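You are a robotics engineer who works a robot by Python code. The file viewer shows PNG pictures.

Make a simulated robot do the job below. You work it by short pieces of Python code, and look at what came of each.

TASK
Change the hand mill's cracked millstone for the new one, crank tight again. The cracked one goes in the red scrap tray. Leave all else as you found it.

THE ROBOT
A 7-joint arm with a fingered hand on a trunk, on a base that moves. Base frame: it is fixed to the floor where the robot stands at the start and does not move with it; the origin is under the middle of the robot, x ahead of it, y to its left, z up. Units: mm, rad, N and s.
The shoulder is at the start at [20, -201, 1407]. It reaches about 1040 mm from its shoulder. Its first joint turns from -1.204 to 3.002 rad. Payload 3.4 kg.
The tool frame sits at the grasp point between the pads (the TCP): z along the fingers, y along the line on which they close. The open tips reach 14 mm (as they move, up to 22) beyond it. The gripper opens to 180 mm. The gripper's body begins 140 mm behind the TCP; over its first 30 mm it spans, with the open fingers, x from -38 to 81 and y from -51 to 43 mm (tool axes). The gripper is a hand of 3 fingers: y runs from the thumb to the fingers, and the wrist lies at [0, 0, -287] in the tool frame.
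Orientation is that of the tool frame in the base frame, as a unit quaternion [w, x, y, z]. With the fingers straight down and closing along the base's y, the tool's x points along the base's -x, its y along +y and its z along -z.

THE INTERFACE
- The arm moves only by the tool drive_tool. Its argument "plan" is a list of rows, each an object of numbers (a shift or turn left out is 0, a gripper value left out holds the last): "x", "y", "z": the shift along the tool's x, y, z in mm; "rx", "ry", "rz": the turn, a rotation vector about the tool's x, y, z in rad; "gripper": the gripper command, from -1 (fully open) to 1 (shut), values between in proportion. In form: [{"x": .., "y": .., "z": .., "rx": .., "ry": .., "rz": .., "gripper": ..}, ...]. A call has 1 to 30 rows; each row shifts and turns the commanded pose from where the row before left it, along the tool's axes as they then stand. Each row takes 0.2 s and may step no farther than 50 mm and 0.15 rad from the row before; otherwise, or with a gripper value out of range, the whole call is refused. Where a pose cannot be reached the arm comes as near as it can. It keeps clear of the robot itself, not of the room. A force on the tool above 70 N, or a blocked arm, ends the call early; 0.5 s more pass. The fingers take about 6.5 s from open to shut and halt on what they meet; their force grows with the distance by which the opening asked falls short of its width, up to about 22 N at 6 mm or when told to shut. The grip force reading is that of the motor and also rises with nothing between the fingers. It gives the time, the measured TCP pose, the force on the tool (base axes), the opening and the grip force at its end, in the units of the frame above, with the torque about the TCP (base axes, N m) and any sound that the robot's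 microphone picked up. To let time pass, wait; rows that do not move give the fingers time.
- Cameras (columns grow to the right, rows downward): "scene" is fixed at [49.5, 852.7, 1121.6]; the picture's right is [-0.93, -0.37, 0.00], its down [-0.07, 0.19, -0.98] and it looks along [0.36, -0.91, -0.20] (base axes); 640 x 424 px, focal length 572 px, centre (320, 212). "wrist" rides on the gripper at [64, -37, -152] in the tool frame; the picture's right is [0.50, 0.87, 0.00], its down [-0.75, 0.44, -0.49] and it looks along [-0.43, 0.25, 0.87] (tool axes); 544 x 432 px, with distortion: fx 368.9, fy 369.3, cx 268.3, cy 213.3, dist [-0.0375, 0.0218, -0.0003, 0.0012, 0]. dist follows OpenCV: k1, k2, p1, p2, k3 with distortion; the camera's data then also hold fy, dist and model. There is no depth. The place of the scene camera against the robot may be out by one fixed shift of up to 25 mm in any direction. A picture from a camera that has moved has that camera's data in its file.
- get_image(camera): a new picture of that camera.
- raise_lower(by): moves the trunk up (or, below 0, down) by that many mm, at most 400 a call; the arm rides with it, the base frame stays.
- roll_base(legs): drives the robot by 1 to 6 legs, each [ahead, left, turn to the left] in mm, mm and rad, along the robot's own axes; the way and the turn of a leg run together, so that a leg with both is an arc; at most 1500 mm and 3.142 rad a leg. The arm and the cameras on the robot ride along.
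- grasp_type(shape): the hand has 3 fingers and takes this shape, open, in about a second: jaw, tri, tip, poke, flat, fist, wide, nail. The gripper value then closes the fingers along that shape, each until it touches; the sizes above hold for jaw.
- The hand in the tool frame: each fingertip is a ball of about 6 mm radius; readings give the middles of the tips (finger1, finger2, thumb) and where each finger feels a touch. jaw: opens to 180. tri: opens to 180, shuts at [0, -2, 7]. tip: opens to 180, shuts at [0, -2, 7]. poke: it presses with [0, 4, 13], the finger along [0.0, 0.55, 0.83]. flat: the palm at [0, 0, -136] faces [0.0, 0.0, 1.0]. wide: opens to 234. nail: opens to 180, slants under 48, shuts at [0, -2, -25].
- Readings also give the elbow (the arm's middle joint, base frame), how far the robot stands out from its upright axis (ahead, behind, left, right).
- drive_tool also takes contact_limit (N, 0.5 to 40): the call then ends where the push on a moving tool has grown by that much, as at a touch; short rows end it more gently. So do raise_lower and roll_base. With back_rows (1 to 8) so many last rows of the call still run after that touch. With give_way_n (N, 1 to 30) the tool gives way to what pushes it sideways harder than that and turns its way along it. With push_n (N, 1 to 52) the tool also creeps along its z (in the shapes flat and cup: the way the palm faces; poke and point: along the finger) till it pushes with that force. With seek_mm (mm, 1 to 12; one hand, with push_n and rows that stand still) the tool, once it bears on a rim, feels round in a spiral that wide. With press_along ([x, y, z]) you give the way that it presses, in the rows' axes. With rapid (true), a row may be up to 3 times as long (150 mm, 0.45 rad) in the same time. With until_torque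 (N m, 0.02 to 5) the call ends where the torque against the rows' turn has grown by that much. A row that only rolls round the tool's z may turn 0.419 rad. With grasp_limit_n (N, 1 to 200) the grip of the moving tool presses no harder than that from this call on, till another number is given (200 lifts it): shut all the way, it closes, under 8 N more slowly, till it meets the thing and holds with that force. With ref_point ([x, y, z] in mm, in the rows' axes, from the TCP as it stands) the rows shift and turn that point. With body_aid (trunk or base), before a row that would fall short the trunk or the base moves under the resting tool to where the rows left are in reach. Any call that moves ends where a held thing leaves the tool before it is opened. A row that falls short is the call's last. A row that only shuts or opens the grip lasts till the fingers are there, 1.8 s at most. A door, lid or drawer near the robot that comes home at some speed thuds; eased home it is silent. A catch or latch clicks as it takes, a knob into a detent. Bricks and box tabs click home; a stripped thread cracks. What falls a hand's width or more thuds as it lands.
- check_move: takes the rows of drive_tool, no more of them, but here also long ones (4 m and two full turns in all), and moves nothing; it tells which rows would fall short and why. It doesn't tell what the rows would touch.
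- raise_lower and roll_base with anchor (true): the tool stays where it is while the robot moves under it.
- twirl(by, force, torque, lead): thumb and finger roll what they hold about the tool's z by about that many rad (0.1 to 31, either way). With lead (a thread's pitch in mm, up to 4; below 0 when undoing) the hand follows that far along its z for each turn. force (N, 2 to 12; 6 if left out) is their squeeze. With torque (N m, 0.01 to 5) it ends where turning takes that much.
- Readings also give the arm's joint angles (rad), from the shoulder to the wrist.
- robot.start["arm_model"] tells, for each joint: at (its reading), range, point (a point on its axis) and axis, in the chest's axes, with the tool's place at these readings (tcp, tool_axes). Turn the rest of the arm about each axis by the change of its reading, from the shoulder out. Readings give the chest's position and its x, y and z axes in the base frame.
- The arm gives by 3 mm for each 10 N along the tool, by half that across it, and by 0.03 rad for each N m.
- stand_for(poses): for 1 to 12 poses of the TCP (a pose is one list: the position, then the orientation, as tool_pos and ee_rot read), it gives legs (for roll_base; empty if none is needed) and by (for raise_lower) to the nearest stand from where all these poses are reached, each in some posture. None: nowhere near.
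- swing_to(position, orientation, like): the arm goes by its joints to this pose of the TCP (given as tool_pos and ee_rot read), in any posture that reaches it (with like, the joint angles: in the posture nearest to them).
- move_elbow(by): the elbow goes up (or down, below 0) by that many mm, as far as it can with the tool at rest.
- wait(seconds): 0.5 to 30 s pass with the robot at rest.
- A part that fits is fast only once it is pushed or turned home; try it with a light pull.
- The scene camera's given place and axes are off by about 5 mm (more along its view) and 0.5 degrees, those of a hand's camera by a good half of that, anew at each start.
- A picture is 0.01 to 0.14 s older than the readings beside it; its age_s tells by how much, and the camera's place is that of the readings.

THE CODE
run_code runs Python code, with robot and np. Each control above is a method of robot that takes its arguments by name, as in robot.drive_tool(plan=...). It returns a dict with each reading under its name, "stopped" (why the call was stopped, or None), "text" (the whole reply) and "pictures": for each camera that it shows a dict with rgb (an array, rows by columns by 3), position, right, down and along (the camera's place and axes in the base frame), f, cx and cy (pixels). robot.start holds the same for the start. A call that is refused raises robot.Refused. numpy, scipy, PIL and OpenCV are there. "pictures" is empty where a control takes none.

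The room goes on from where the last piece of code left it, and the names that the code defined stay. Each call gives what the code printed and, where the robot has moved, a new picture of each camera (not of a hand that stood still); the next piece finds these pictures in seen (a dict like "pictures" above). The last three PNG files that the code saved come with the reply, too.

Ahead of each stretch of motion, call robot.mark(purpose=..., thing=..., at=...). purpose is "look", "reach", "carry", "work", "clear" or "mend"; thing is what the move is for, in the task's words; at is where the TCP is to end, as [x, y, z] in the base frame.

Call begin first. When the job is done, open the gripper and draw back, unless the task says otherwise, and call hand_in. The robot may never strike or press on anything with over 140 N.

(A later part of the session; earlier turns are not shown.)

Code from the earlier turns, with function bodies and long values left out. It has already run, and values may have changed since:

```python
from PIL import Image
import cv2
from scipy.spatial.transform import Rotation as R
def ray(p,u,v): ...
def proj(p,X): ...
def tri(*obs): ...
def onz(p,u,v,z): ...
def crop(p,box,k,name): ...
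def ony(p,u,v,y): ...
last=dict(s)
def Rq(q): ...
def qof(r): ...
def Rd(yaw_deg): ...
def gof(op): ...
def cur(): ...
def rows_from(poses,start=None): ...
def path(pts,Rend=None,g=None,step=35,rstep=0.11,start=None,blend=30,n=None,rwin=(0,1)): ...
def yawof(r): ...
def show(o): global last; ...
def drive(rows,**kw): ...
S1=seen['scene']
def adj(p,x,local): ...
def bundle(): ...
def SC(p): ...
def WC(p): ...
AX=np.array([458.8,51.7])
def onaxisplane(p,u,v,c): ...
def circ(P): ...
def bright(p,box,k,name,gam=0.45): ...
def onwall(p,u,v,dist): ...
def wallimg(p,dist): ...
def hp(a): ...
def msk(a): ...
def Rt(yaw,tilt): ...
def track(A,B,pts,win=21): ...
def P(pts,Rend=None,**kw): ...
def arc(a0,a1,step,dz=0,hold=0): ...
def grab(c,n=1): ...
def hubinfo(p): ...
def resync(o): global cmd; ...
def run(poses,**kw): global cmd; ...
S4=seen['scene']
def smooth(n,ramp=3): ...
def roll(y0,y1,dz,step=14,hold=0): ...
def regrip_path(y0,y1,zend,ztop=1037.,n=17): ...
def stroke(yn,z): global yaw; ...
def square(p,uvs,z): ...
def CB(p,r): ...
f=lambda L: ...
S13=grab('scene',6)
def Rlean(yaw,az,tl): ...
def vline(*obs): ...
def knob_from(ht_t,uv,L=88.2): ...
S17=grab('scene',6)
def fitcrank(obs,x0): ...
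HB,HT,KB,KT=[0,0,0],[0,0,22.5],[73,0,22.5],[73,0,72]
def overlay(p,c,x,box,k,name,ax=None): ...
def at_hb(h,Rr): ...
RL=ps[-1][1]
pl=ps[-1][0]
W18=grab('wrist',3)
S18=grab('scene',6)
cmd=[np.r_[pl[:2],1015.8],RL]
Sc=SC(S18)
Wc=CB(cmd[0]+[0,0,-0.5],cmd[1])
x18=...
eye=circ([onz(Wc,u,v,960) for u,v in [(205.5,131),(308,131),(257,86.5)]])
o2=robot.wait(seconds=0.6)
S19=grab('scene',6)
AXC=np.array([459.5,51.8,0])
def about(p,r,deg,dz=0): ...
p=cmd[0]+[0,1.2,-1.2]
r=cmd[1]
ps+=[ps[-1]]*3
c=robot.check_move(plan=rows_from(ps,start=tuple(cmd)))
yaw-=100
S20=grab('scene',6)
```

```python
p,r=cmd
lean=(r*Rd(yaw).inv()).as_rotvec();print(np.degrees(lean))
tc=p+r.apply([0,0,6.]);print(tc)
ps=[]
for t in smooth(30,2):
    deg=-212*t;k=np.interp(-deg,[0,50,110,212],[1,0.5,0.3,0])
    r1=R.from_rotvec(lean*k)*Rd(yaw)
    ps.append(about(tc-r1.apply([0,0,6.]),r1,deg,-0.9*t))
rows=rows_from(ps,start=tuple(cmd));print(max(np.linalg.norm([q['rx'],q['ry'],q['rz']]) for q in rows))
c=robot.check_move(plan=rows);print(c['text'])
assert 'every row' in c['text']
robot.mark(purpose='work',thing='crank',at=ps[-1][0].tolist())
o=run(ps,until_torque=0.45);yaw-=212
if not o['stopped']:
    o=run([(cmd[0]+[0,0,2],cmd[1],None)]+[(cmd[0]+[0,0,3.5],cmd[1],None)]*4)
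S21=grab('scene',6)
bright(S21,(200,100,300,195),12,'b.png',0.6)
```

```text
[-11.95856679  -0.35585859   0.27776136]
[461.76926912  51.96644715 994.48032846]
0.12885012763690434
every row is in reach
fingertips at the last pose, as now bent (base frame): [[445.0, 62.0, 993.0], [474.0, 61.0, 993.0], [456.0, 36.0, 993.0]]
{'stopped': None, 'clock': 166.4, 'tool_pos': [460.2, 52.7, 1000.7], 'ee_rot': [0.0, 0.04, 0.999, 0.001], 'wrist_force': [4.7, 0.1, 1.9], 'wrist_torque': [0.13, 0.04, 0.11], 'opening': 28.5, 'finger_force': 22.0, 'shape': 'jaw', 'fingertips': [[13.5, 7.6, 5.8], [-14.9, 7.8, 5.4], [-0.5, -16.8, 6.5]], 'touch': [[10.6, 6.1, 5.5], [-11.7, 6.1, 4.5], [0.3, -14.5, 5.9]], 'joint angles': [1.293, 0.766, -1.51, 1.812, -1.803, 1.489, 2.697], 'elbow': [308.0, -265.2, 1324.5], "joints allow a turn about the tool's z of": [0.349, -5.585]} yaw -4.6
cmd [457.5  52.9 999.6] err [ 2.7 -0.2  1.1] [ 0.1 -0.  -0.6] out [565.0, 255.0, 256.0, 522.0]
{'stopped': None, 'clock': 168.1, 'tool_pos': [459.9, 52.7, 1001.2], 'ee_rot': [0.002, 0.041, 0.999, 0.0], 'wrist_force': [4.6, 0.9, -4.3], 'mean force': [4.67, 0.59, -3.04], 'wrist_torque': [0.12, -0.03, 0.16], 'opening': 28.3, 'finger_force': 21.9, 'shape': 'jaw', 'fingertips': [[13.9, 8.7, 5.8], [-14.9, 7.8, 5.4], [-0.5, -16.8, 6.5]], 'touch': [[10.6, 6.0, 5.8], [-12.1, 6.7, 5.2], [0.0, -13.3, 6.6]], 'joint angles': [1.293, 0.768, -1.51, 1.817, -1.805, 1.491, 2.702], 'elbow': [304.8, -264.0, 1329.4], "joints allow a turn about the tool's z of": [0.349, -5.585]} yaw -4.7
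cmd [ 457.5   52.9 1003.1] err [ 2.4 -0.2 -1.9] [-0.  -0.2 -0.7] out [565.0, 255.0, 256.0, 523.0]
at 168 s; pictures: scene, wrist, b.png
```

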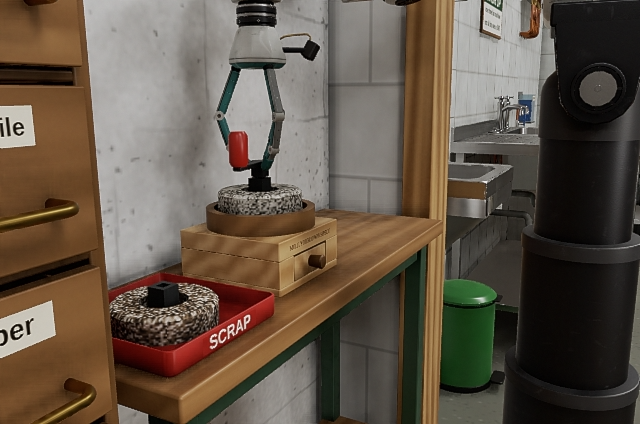

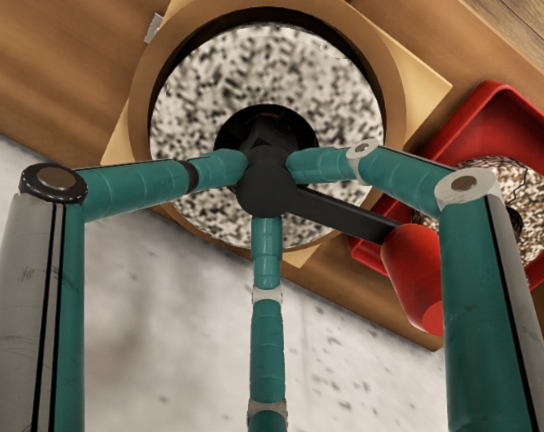

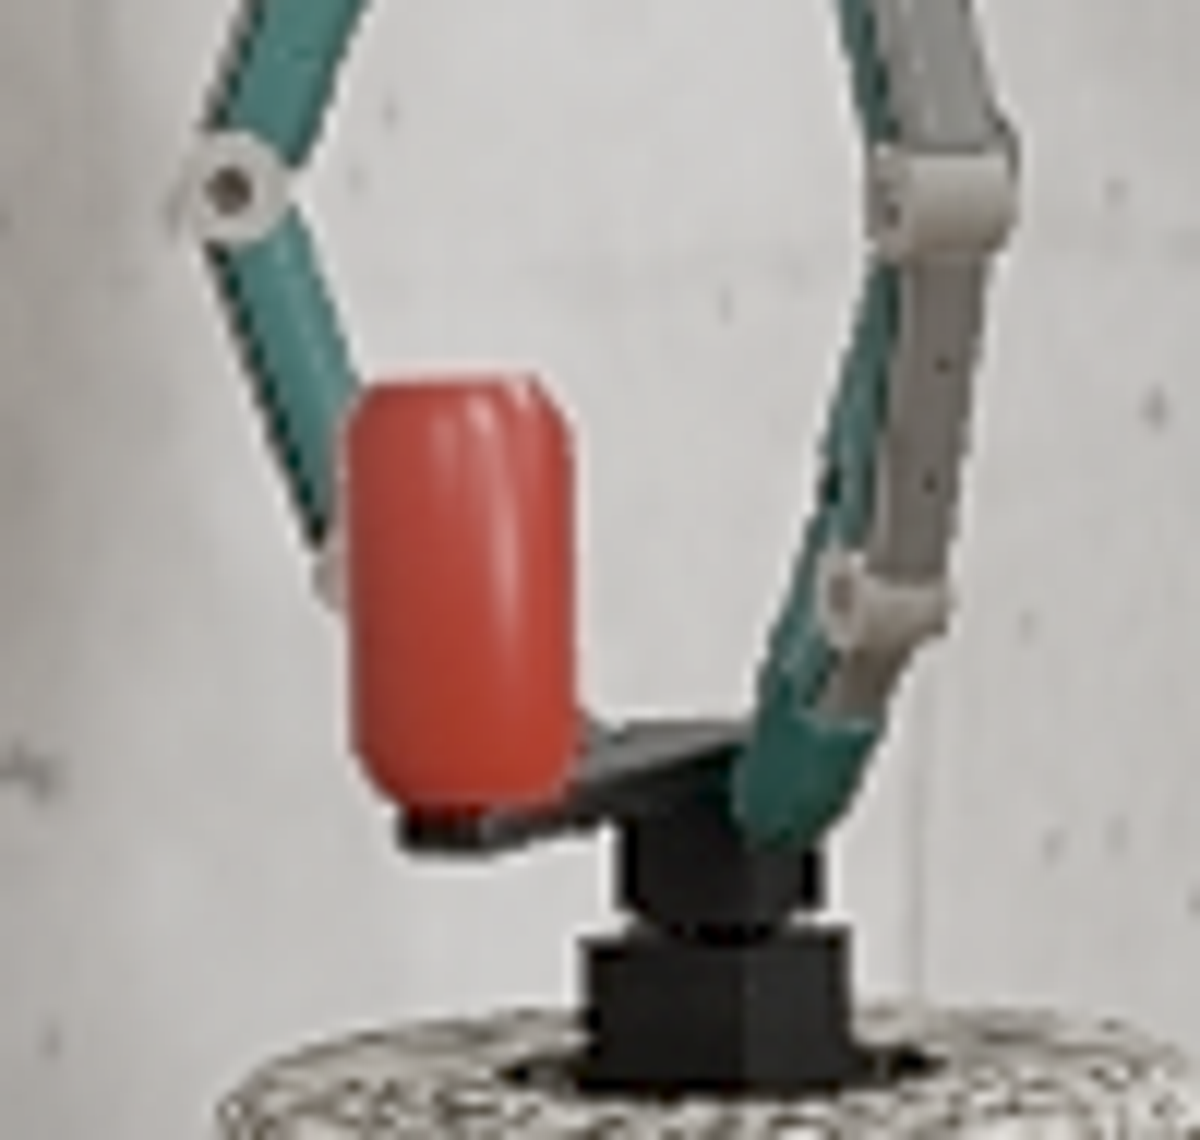

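```python
def knob_scene(p,guess,zt=1052):
    a=p['rgb'].astype(float);c=SC(p)
    m=(a[...,0]>1.8*a[...,1])&(a[...,0]>70);m[:120]=0;m[172:]=0;m[:,:195]=0;m[:,325:]=0
    cols=np.where(m.sum(0)>=5)[0];u=(cols[0]+cols[-1]+1)/2
    A=np.arange(guess-45,guess+45,0.25)
    U=np.array([proj(c,[AX[0]+73*np.cos(np.radians(t)),AX[1]+73*np.sin(np.radians(t)),zt-25])[0] for t in A])
    return A[np.argmin(abs(U-u))],u,len(cols)
ka=knob_scene(S21,92)[0];kb=knob_scene(S4,72)[0]
kp=lambda t:AX+73*np.array([np.cos(np.radians(t)),np.sin(np.radians(t))])
print(ka,onaxisplane(SC(S21),238,131.7,kp(ka)),kb,onaxisplane(SC(S4),222,132.4,kp(kb)))
RP=Rt(-337,12);RPR=86.
def pusher(a,z):
    t=np.radians(a);return (np.array([459.3+RPR*np.cos(t),51.6+RPR*np.sin(t),z])-RP.apply([0,0,7.]),RP,None)
pa=ka+27;pz=1039.
robot.mark(purpose='reach',thing='crank knob',at=pusher(pa,pz)[0].tolist())
p0_=np.array([459.3,52,1000.5])
mid=np.array([459.3+50*np.cos(np.radians(150)),51.6+50*np.sin(np.radians(150)),1047])
ps=[(p0_,cmd[1],None),(p0_,cmd[1],gof(40))]+path([[459.3,52,1040],mid,pusher(pa+8,pz)[0],pusher(pa,pz)[0]],RP,step=14,blend=20,start=(p0_,cmd[1]),rwin=(0.2,1))
ps=[(p,r,g if i<2 else (1.0 if p[2]>1024 else gof(40))) for i,(p,r,g) in enumerate(ps)]
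ps2=[pusher(a,pz) for a in np.arange(pa-5,pa-131,-9)]
c=robot.check_move(plan=rows_from(ps+ps2,start=tuple(cmd)));print(len(ps),c['text'])
assert 'every row' in c['text']
o=run(ps+ps2);pa=np.arange(pa-5,pa-131,-9)[-1]
Sx=grab('scene',3);print(pa,knob_scene(Sx,pa-20))
bright(Sx,(190,100,300,195),11,'b.png',0.6)
```

```text
93.25 (0.3, 1053.5) 72.25 (-1.2, 1051.7)
14 every row is in reach
fingertips at the last pose, as now bent (base frame): [[529.0, 51.0, 1036.0], [555.0, 62.0, 1042.0], [551.0, 33.0, 1041.0]]
{'stopped': None, 'clock': 175.2, 'tool_pos': [544.0, 47.0, 1044.5], 'ee_rot': [0.099, -0.194, 0.975, -0.035], 'wrist_force': [1.3, 0.8, -0.2], 'wrist_torque': [-0.03, 0.02, 0.0], 'opening': 0.0, 'finger_force': 9.7, 'shape': 'jaw', 'fingertips': [[4.3, 3.1, 7.1], [-4.3, 2.7, 6.9], [-0.2, -4.0, 5.9]], 'joint angles': [1.421, 0.737, -1.538, 1.756, -1.894, 1.442, 2.211], 'elbow': [324.1, -257.4, 1359.6], "joints allow a turn about the tool's z of": [0.873, -5.236]} yaw 21.9
cmd [ 543.8   49.1 1045.8] err [ 0.2 -2.1 -1.3] [-0.2 -0.  -0.5] out [593.0, 256.0, 256.0, 513.0]
-1.75 (np.float64(-18.0), np.float64(227.5), 15)
at 175 s; pictures: scene, wrist, b.png
```

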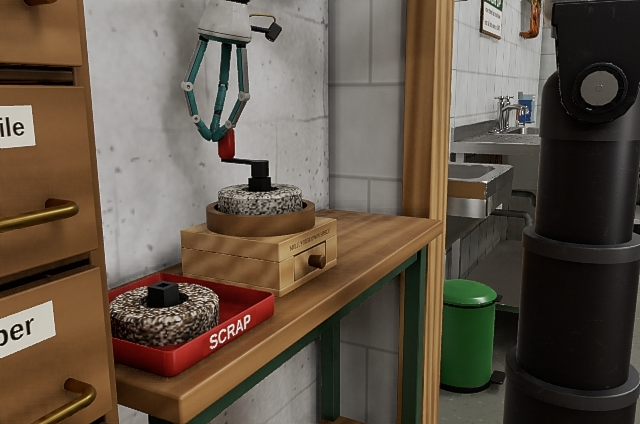

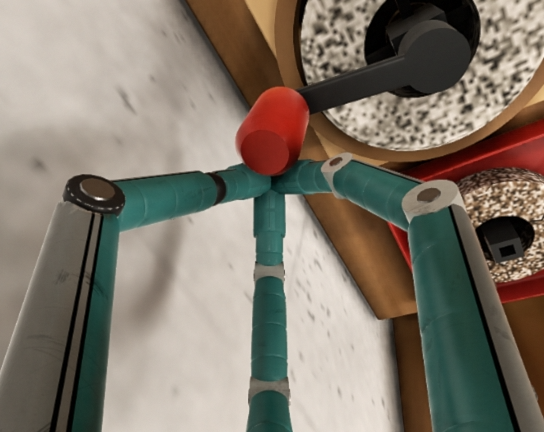

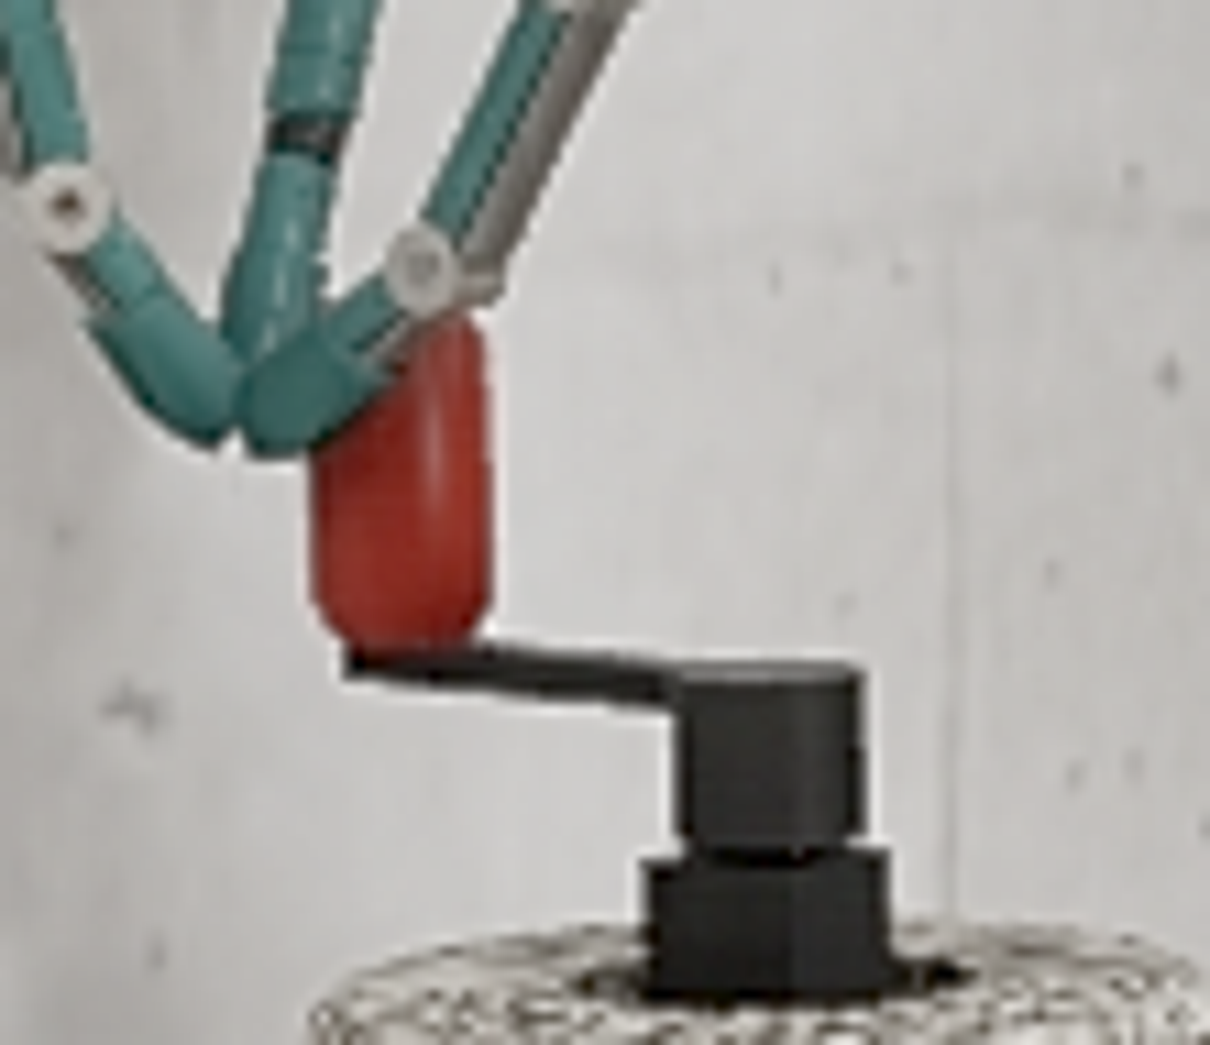

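```python
RPR=84.
A=np.linspace(pa,pa-330,31)[1:]
ps=[pusher(a,pz-1.0*(pa-a)/330) for a in A]
c=robot.check_move(plan=rows_from(ps,start=tuple(cmd)));print(c['text'])
assert 'every row' in c['text']
robot.mark(purpose='work',thing='crank',at=ps[-1][0].tolist())
o=run(ps);pa=A[-1];pz-=1.0
Sx=grab('scene',3);print(pa,knob_scene(Sx,pa-20),hubinfo(Sx))
bright(Sx,(190,100,300,195),11,'b.png',0.6)
```

```text
every row is in reach
fingertips at the last pose, as now bent (base frame): [[529.0, 92.0, 1036.0], [536.0, 95.0, 1037.0], [535.0, 87.0, 1037.0]]
{'stopped': None, 'clock': 182.0, 'tool_pos': [531.4, 90.1, 1044.2], 'ee_rot': [0.099, -0.194, 0.975, -0.035], 'wrist_force': [0.5, 0.8, 0.6], 'wrist_torque': [-0.05, 0.0, 0.02], 'opening': 0.0, 'finger_force': 21.6, 'shape': 'jaw', 'fingertips': [[-24.6, 0.4, -5.0], [8.0, -16.8, -1.6], [0.5, 12.7, -1.3]], 'joint angles': [1.393, 0.649, -1.506, 1.768, -1.925, 1.494, 2.3], 'elbow': [338.7, -228.7, 1350.8], "joints allow a turn about the tool's z of": [0.698, -5.236]} yaw 21.9
cmd [ 531.8   91.5 1044.8] err [-0.4 -1.4 -0.6] [-0.2 -0.  -0.5] out [583.0, 256.0, 256.0, 484.0]
-331.75 (np.float64(-360.5), np.float64(218.5), 15) (np.float64(260.0), np.float64(18.0), [167, 167, 167, 167, 167, 167, 172, 164, 75, 67, 16, 14, 16, 16])
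at 182 s; pictures: scene, wrist, b.png
```

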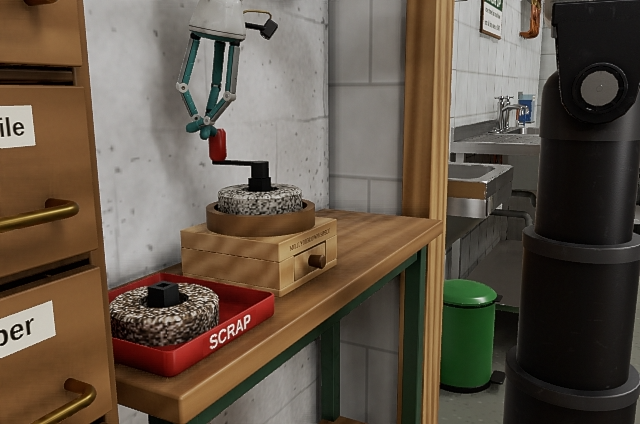

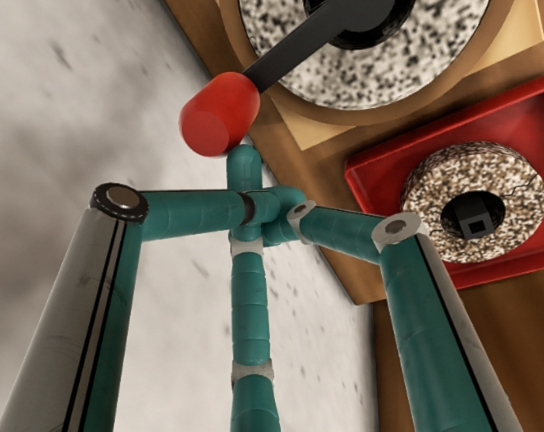

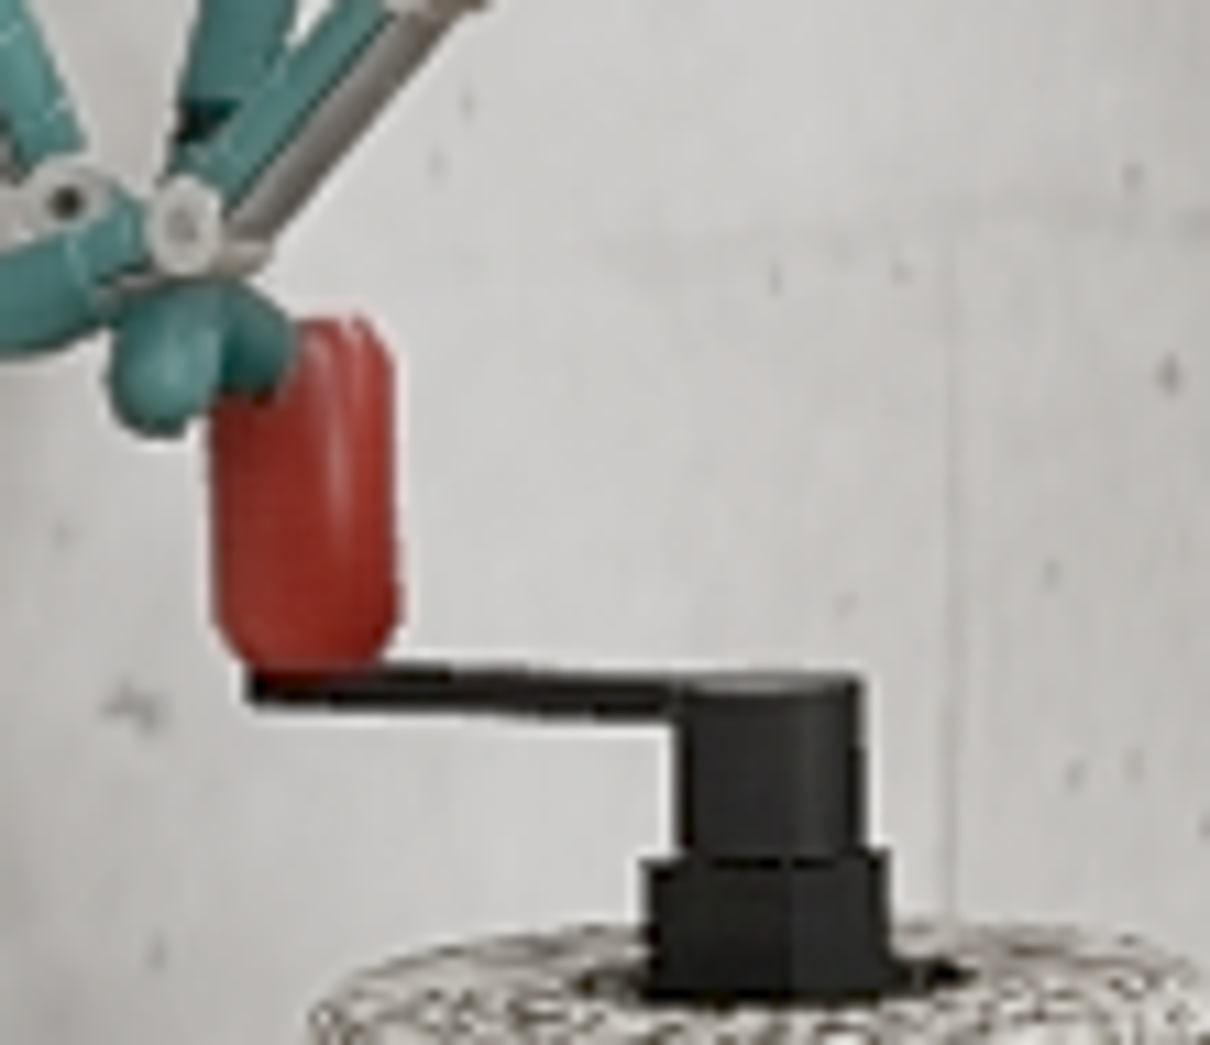

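```python
robot.mark(purpose='mend',thing='crank knob',at=cmd[0].tolist())
o=run([(cmd[0],cmd[1],gof(5))]*2)
assert o['fingertips'][0][0]>3 and o['fingertips'][2][1]<-3
A=np.linspace(pa,pa-190,25)[1:]
ps=[pusher(a,pz-0.7*(pa-a)/190) for a in A]
robot.mark(purpose='work',thing='crank',at=ps[-1][0].tolist())
o=run(ps,contact_limit=6);pa=A[-1];pz-=0.7
Sx=grab('scene',3);print(pa,knob_scene(Sx,pa-20),hubinfo(Sx))
bright(Sx,(220,100,330,195),11,'b.png',0.6)
```

```text
{'stopped': None, 'clock': 183.2, 'tool_pos': [531.4, 90.1, 1043.9], 'ee_rot': [0.099, -0.194, 0.975, -0.035], 'wrist_force': [0.1, 0.3, -0.4], 'mean force': [0.2, 0.24, 0.2], 'wrist_torque': [0.01, 0.02, 0.01], 'opening': 6.1, 'finger_force': 0.0, 'shape': 'jaw', 'fingertips': [[7.9, 4.9, 6.3], [-7.9, 3.8, 6.9], [-0.2, -8.3, 7.2]], 'joint angles': [1.393, 0.648, -1.506, 1.768, -1.925, 1.494, 2.3], 'elbow': [341.0, -229.8, 1348.7], "joints allow a turn about the tool's z of": [0.698, -5.236]} yaw 21.9
cmd [ 531.8   91.5 1044.8] err [-0.4 -1.4 -0.9] [-0.2 -0.  -0.5] out [583.0, 256.0, 256.0, 484.0]
{'stopped': None, 'clock': 194.8, 'tool_pos': [378.8, 25.7, 1044.3], 'ee_rot': [0.1, -0.193, 0.975, -0.035], 'wrist_force': [2.0, -1.2, -0.5], 'wrist_torque': [0.01, 0.02, -0.05], 'opening': 6.6, 'finger_force': 0.0, 'shape': 'jaw', 'fingertips': [[7.9, 4.9, 6.3], [-6.5, 4.5, 7.3], [-0.2, -8.3, 7.2]], 'touch': [None, [-19.4, 16.4, -2.5], None], 'joint angles': [1.363, 0.937, -1.539, 2.283, -1.969, 1.534, 2.527], 'elbow': [269.1, -310.7, 1358.8], "joints allow a turn about the tool's z of": [0.524, -5.76]} yaw 21.8
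cmd [ 378.1   25.5 1044.1] err [0.7 0.2 0.2] [-0.1 -0.2 -0.6] out [433.0, 257.0, 256.0, 567.0]
-521.75 (np.float64(-543.0), np.float64(302.0), 18) (np.float64(260.19), np.float64(18.2), [168, 168, 169, 168, 169, 169, 171, 190, 70, 79, 15, 10, 13, 12])
at 195 s; pictures: scene, wrist, b.png
```

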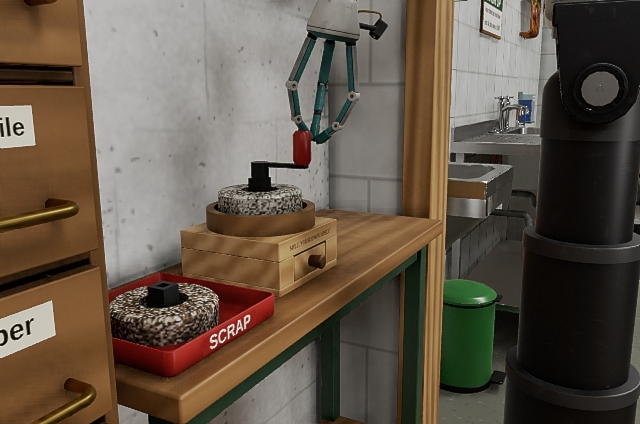

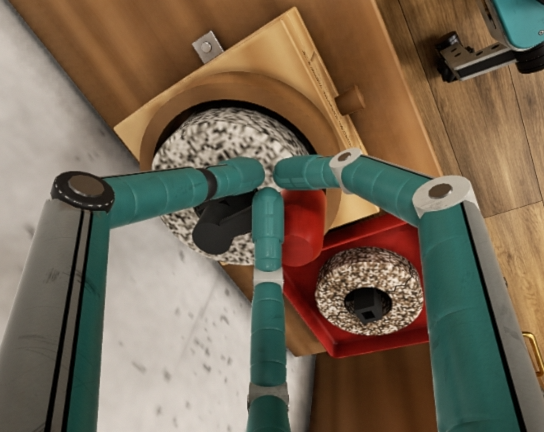

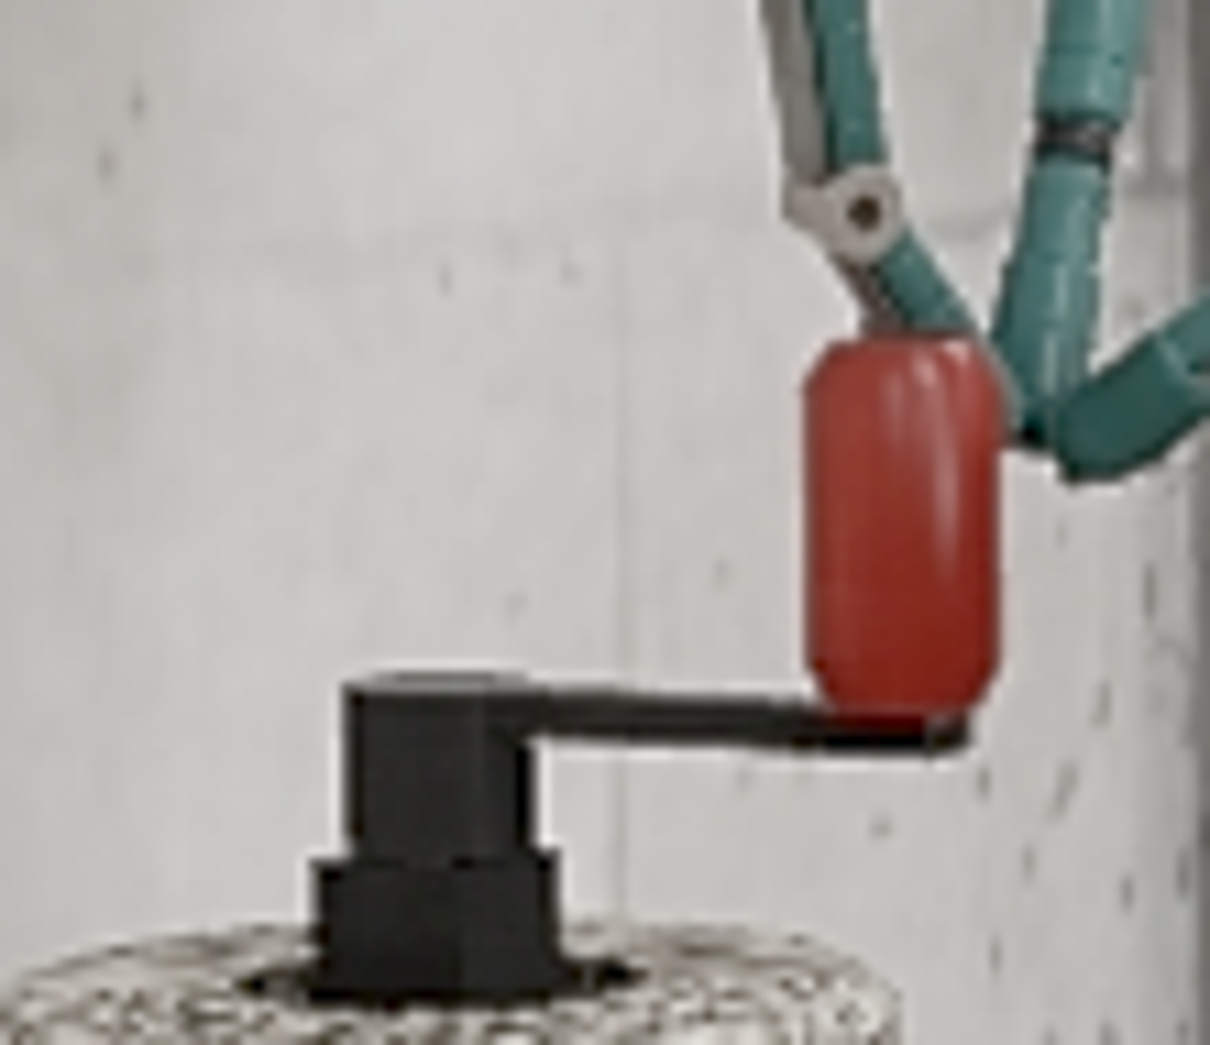

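```python
def pusher(a,z,y=-337.,rr=None):
    Rr=Rt(y,12);t=np.radians(a);rr=RPR if rr is None else rr
    return (np.array([459.3+rr*np.cos(t),51.6+rr*np.sin(t),z])-Rr.apply([0,0,7.]),Rr,None)
A=np.linspace(pa,pa-225,31)[1:]
ps=[pusher(a,pz-1.0*(pa-a)/225,np.interp(pa-a,[0,100],[-337,-277]),np.interp(pa-a,[60,110],[84,80])) for a in A]
c=robot.check_move(plan=rows_from(ps,start=tuple(cmd)));print(c['text'])
assert 'every row' in c['text']
robot.mark(purpose='work',thing='crank',at=ps[18][0].tolist())
o=run(ps,contact_limit=6)
tipc=cmd[0]+cmd[1].apply([0,0,7.]);pa_now=np.degrees(np.arctan2(tipc[1]-51.6,tipc[0]-459.3));print(tipc,pa_now)
Sx=grab('scene',3);print(knob_scene(Sx,pa_now-18),hubinfo(Sx))
bright(Sx,(190,100,300,195),11,'b.png',0.6)
```

```text
every row is in reach
fingertips at the last pose, as now bent (base frame): [[524.0, 8.0, 1035.0], [527.0, 23.0, 1035.0], [539.0, 14.0, 1037.0]]
{'stopped': "stopped in row 26: the force on the tool changed by as much as was asked; the commanded pose now lies on the row's line, as far along as the tool got", 'clock': 206.4, 'tool_pos': [534.5, 71.0, 1043.4], 'ee_rot': [0.069, -0.655, 0.748, -0.078], 'wrist_force': [-0.5, 0.4, -0.2], 'wrist_torque': [-0.02, 0.01, -0.01], 'opening': 3.7, 'finger_force': 0.0, 'shape': 'jaw', 'fingertips': [[7.5, -0.8, 7.2], [-7.2, 3.8, 7.3], [-0.7, -9.6, 8.8]], 'touch': [[15.5, 0.9, 2.0], None, None], 'joint angles': [1.468, 0.693, -1.607, 1.766, -1.871, 1.414, 1.234], 'elbow': [334.8, -244.5, 1375.6], "joints allow a turn about the tool's z of": [2.094, -4.189], 'stopped in row 26': "the force on the tool changed by as much as was asked; the commanded pose now lies on the row's line, as far along as the tool got"} yaw 82.4
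cmd [ 529.3   15.8 1043.1] err [ 5.2 55.2  0.3] [ 0.   0.  -0.6] out [587.0, 256.0, 256.0, 498.0]
[ 535.24013097   71.327104   1036.55192511] 14.561968156866522
(np.float64(-15.43803184313348), np.float64(226.0), 14) (np.float64(260.0), np.float64(18.0), [169, 169, 169, 169, 169, 169, 170, 179, 139, 75, 45, 13, 15, 16])
at 206 s; pictures: scene, wrist, b.png
```

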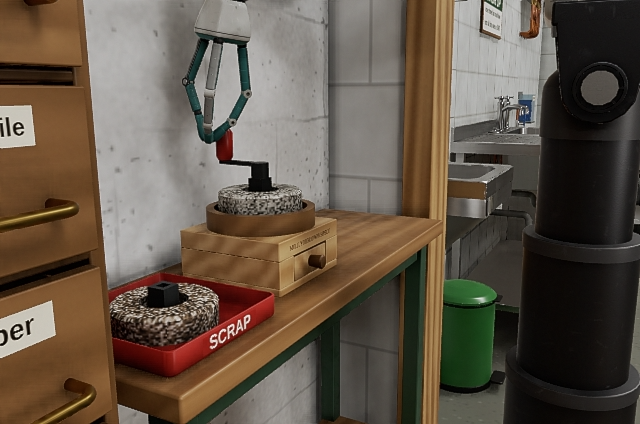

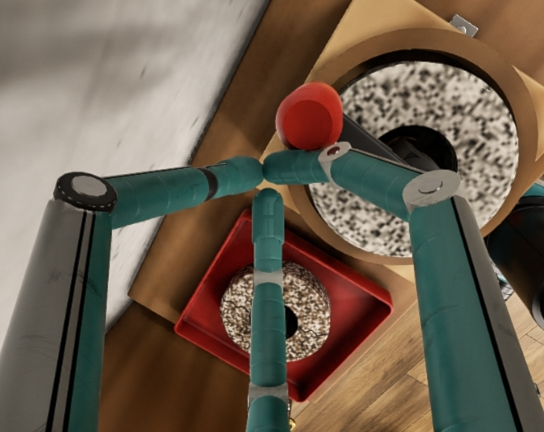

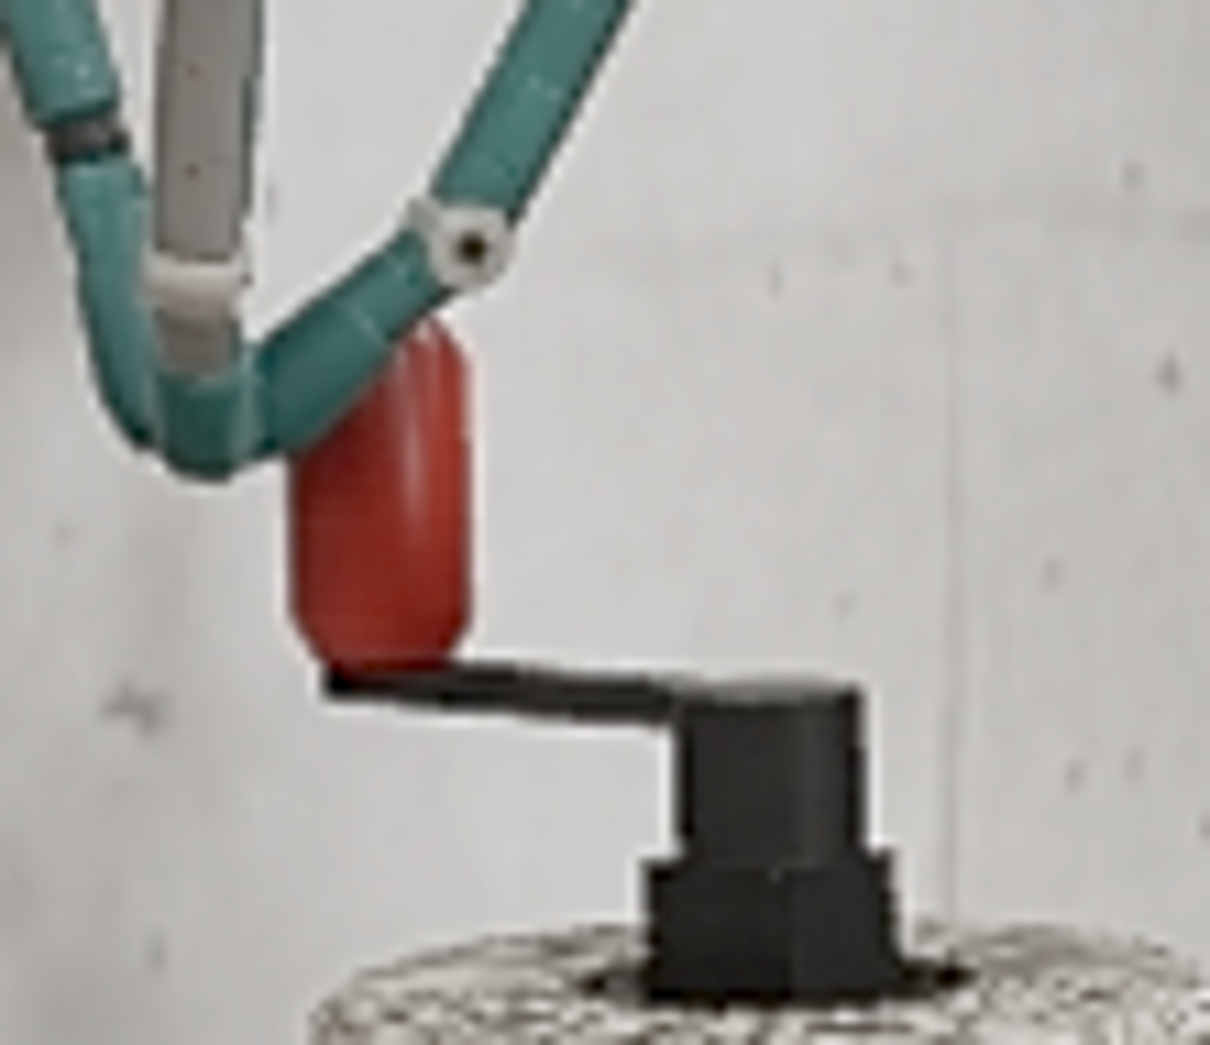

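```python
W22=grab('wrist',3);S22=grab('scene',6)
def sample(p,X):
    d=X-p['position'];c=np.stack([d@p['right'],d@p['down'],d@p['along']],-1)
    x,y=c[...,0]/c[...,2],c[...,1]/c[...,2]
    if 'dist' in p:
        r2=x*x+y*y;k=1+p['dist'][0]*r2+p['dist'][1]*r2*r2;x,y=x*k,y*k
    return cv2.remap(p['rgb'],(p['cx']+p['f']*x-.5).astype('f4'),(p['cy']+p['f']*y-.5).astype('f4'),cv2.INTER_CUBIC)
def rim(p,off):
    t,z=np.meshgrid(np.radians(np.arange(70,165,0.5)+off),np.arange(940,955,1.))
    return sample(SC(p),np.stack([AX[0]+65*np.cos(t),AX[1]+65*np.sin(t),z],-1)).astype(float).mean(2).ravel()
def stone_turn(a,b):
    D=np.arange(-70,20,0.25);cc=[np.corrcoef(rim(a,-d/2),rim(b,d/2))[0,1] for d in D];return D[np.argmax(cc)],round(max(cc),2)
print(stone_turn(S17,S21),stone_turn(S17,S22),stone_turn(S13,S17))
k=onz(WC(W22),311,123,1050.5);print(k,np.degrees(np.arctan2(k[1]-AX[1],k[0]-AX[0])))
im=np.hstack([(255*(p['rgb'][150:200,235:285]/255.)**0.5).astype('u1') for p in (S1,S22)])
Image.fromarray(im).resize((1600,800),Image.BICUBIC).save('a.png')
print(last['text'])
```

```text
(np.float64(0.0), np.float64(1.0)) (np.float64(-2.25), np.float64(0.97)) (np.float64(0.0), np.float64(0.74))
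[ 531.1   35.1 1050.5] -12.930935543545965
clock: 206.4
tool_pos: [534.5, 71.0, 1043.4]
ee_rot: [0.069, -0.655, 0.748, -0.078]
wrist_force: [-0.5, 0.4, -0.2]
wrist_torque: [-0.02, 0.01, -0.01]
opening: 3.7
finger_force: 0.0
shape: jaw
fingertips: [[7.5, -0.8, 7.2], [-7.2, 3.8, 7.3], [-0.7, -9.6, 8.8]]
touch: [[15.5, 0.9, 2.0], -, -]
joint angles: [1.468, 0.693, -1.607, 1.766, -1.871, 1.414, 1.234]
elbow: [334.8, -244.5, 1375.6]
joints allow a turn about the tool's z of: [2.094, -4.189]
trunk travel left (down, up): [-513.0, 29.0]
robot x, y, heading: [-1.7, 185.0, -0.0]
stands out: [587.0, 256.0, 256.0, 498.0]
chest position: [4.9, 176.3, 1407.7]
chest axes: [[1.0, -0.0028, -0.0037], [0.0028, 1.0, 0.0032], [0.0037, -0.0032, 1.0]]
stopped in row 26: the force on the tool changed by as much as was asked; the commanded pose now lies on the row's line, as far along as the tool got
at 206 s; pictures: a.png
```

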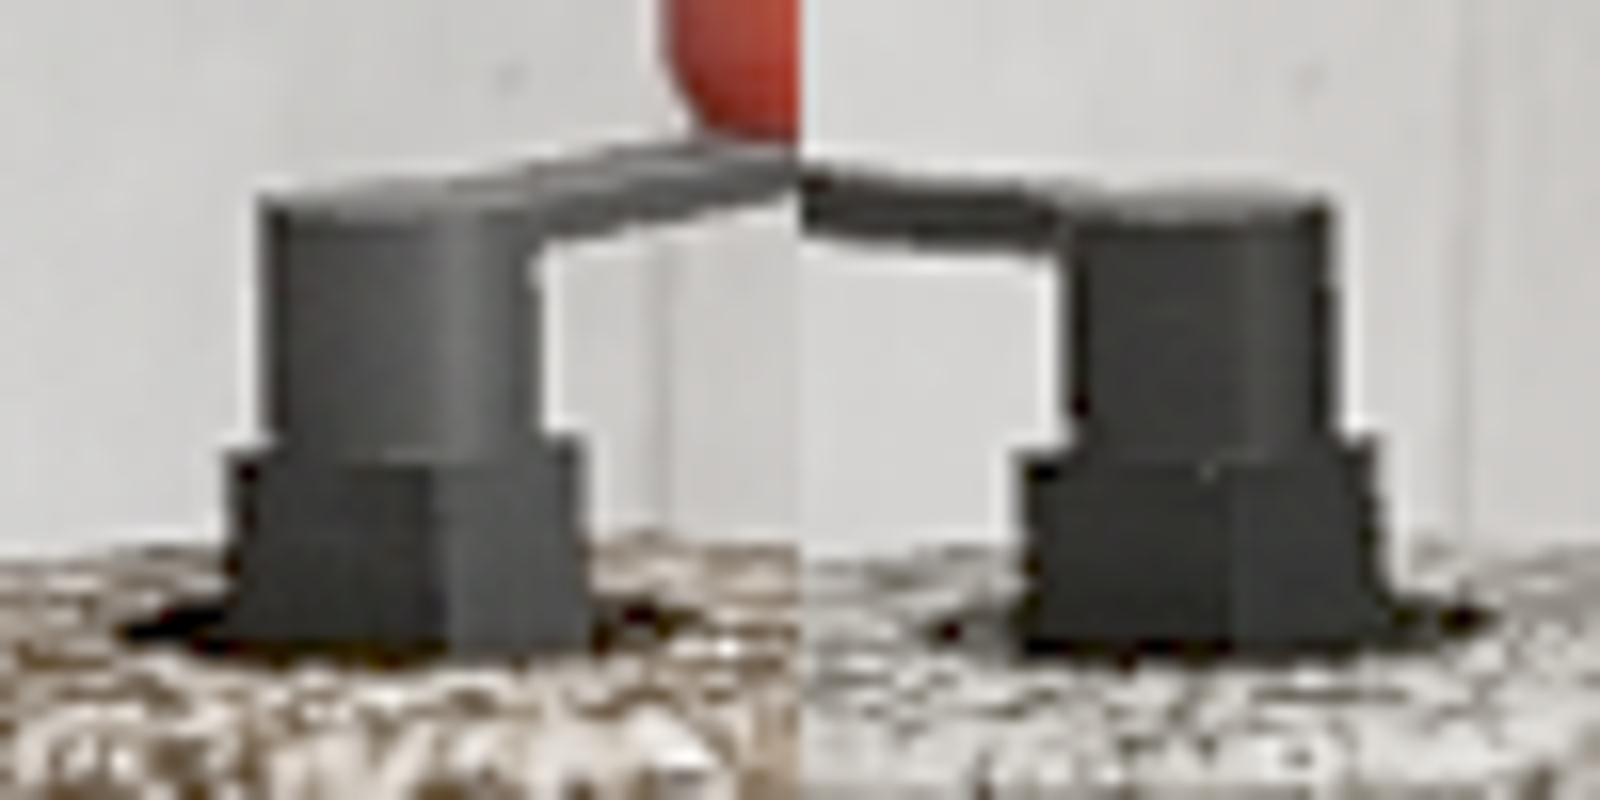

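```python
cmd=[cmd[0]+[0.5,1.0,0.6],Rt(-277,12)]
kc=np.array([530.6,35.2]);tg=np.array([np.cos(np.radians(-104)),np.sin(np.radians(-104))])
def tp(xy,z,y):
    Rr=Rt(y,12);return (np.r_[xy,z]-Rr.apply([0,0,7.]),Rr,None)
def torque(o):
    F=np.array(o['mean force']);rr=np.array(o['tool_pos'][:2])-AX
    return round(rr[0]*F[1]-rr[1]*F[0]+o['wrist_torque'][2],2)
t0=(cmd[0]+cmd[1].apply([0,0,7.]))
ps=[tp(t0[:2]+(kc-23*tg-t0[:2])*t,t0[2]+(1034-t0[2])*t,-277-36*min(1,t*1.2)) for t in np.arange(1,7)/6]
ps+=[tp(kc-d*tg,1034,-313) for d in (20,17,14,11,11,11,11)]
robot.mark(purpose='work',thing='crank',at=ps[-1][0].tolist())
o=run(ps,contact_limit=14)
Sx=grab('scene',3)
def knob_u(p):
    a=p['rgb'].astype(float)[148:155,205:260].mean(0);w=np.clip((150-a[:,1])/100,0,1);w[44:]=0
    u=205.5+(w*np.arange(len(w))).sum()/w.sum();A=np.arange(-60,15,0.1)
    U=np.array([proj(SC(p),[*kp(t),1010])[0] for t in A]);return round(A[np.argmin(abs(U-u))],1)
print(knob_u(S22),knob_u(Sx),stone_turn(S17,Sx),torque(o) if 'mean force' in o else None)
bright(Sx,(190,100,300,195),11,'b.png',0.6)
```

```text
{'stopped': None, 'clock': 209.4, 'tool_pos': [534.5, 43.8, 1038.8], 'ee_rot': [0.09, -0.391, 0.914, -0.054], 'wrist_force': [1.6, 2.9, -0.5], 'mean force': [1.58, 3.07, 0.1], 'wrist_torque': [0.01, 0.0, -0.05], 'opening': 5.3, 'finger_force': 0.1, 'shape': 'jaw', 'fingertips': [[5.7, 5.2, 7.0], [-7.2, 3.8, 7.3], [-0.2, -9.3, 7.0]], 'touch': [[10.7, 1.7, 5.8], None, [5.1, -13.4, -0.5]], 'joint angles': [1.407, 0.761, -1.538, 1.789, -1.904, 1.438, 1.806], 'elbow': [317.0, -262.9, 1359.6], "joints allow a turn about the tool's z of": [1.222, -4.887]} yaw 45.7
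cmd [ 531.8   46.  1040.8] err [ 2.7 -2.2 -2. ] [-0.1 -0.  -0.7] out [584.0, 256.0, 256.0, 519.0]
-11.6 -21.9 (np.float64(-3.0), np.float64(0.96)) 244.83
at 209 s; pictures: scene, wrist, b.png
```

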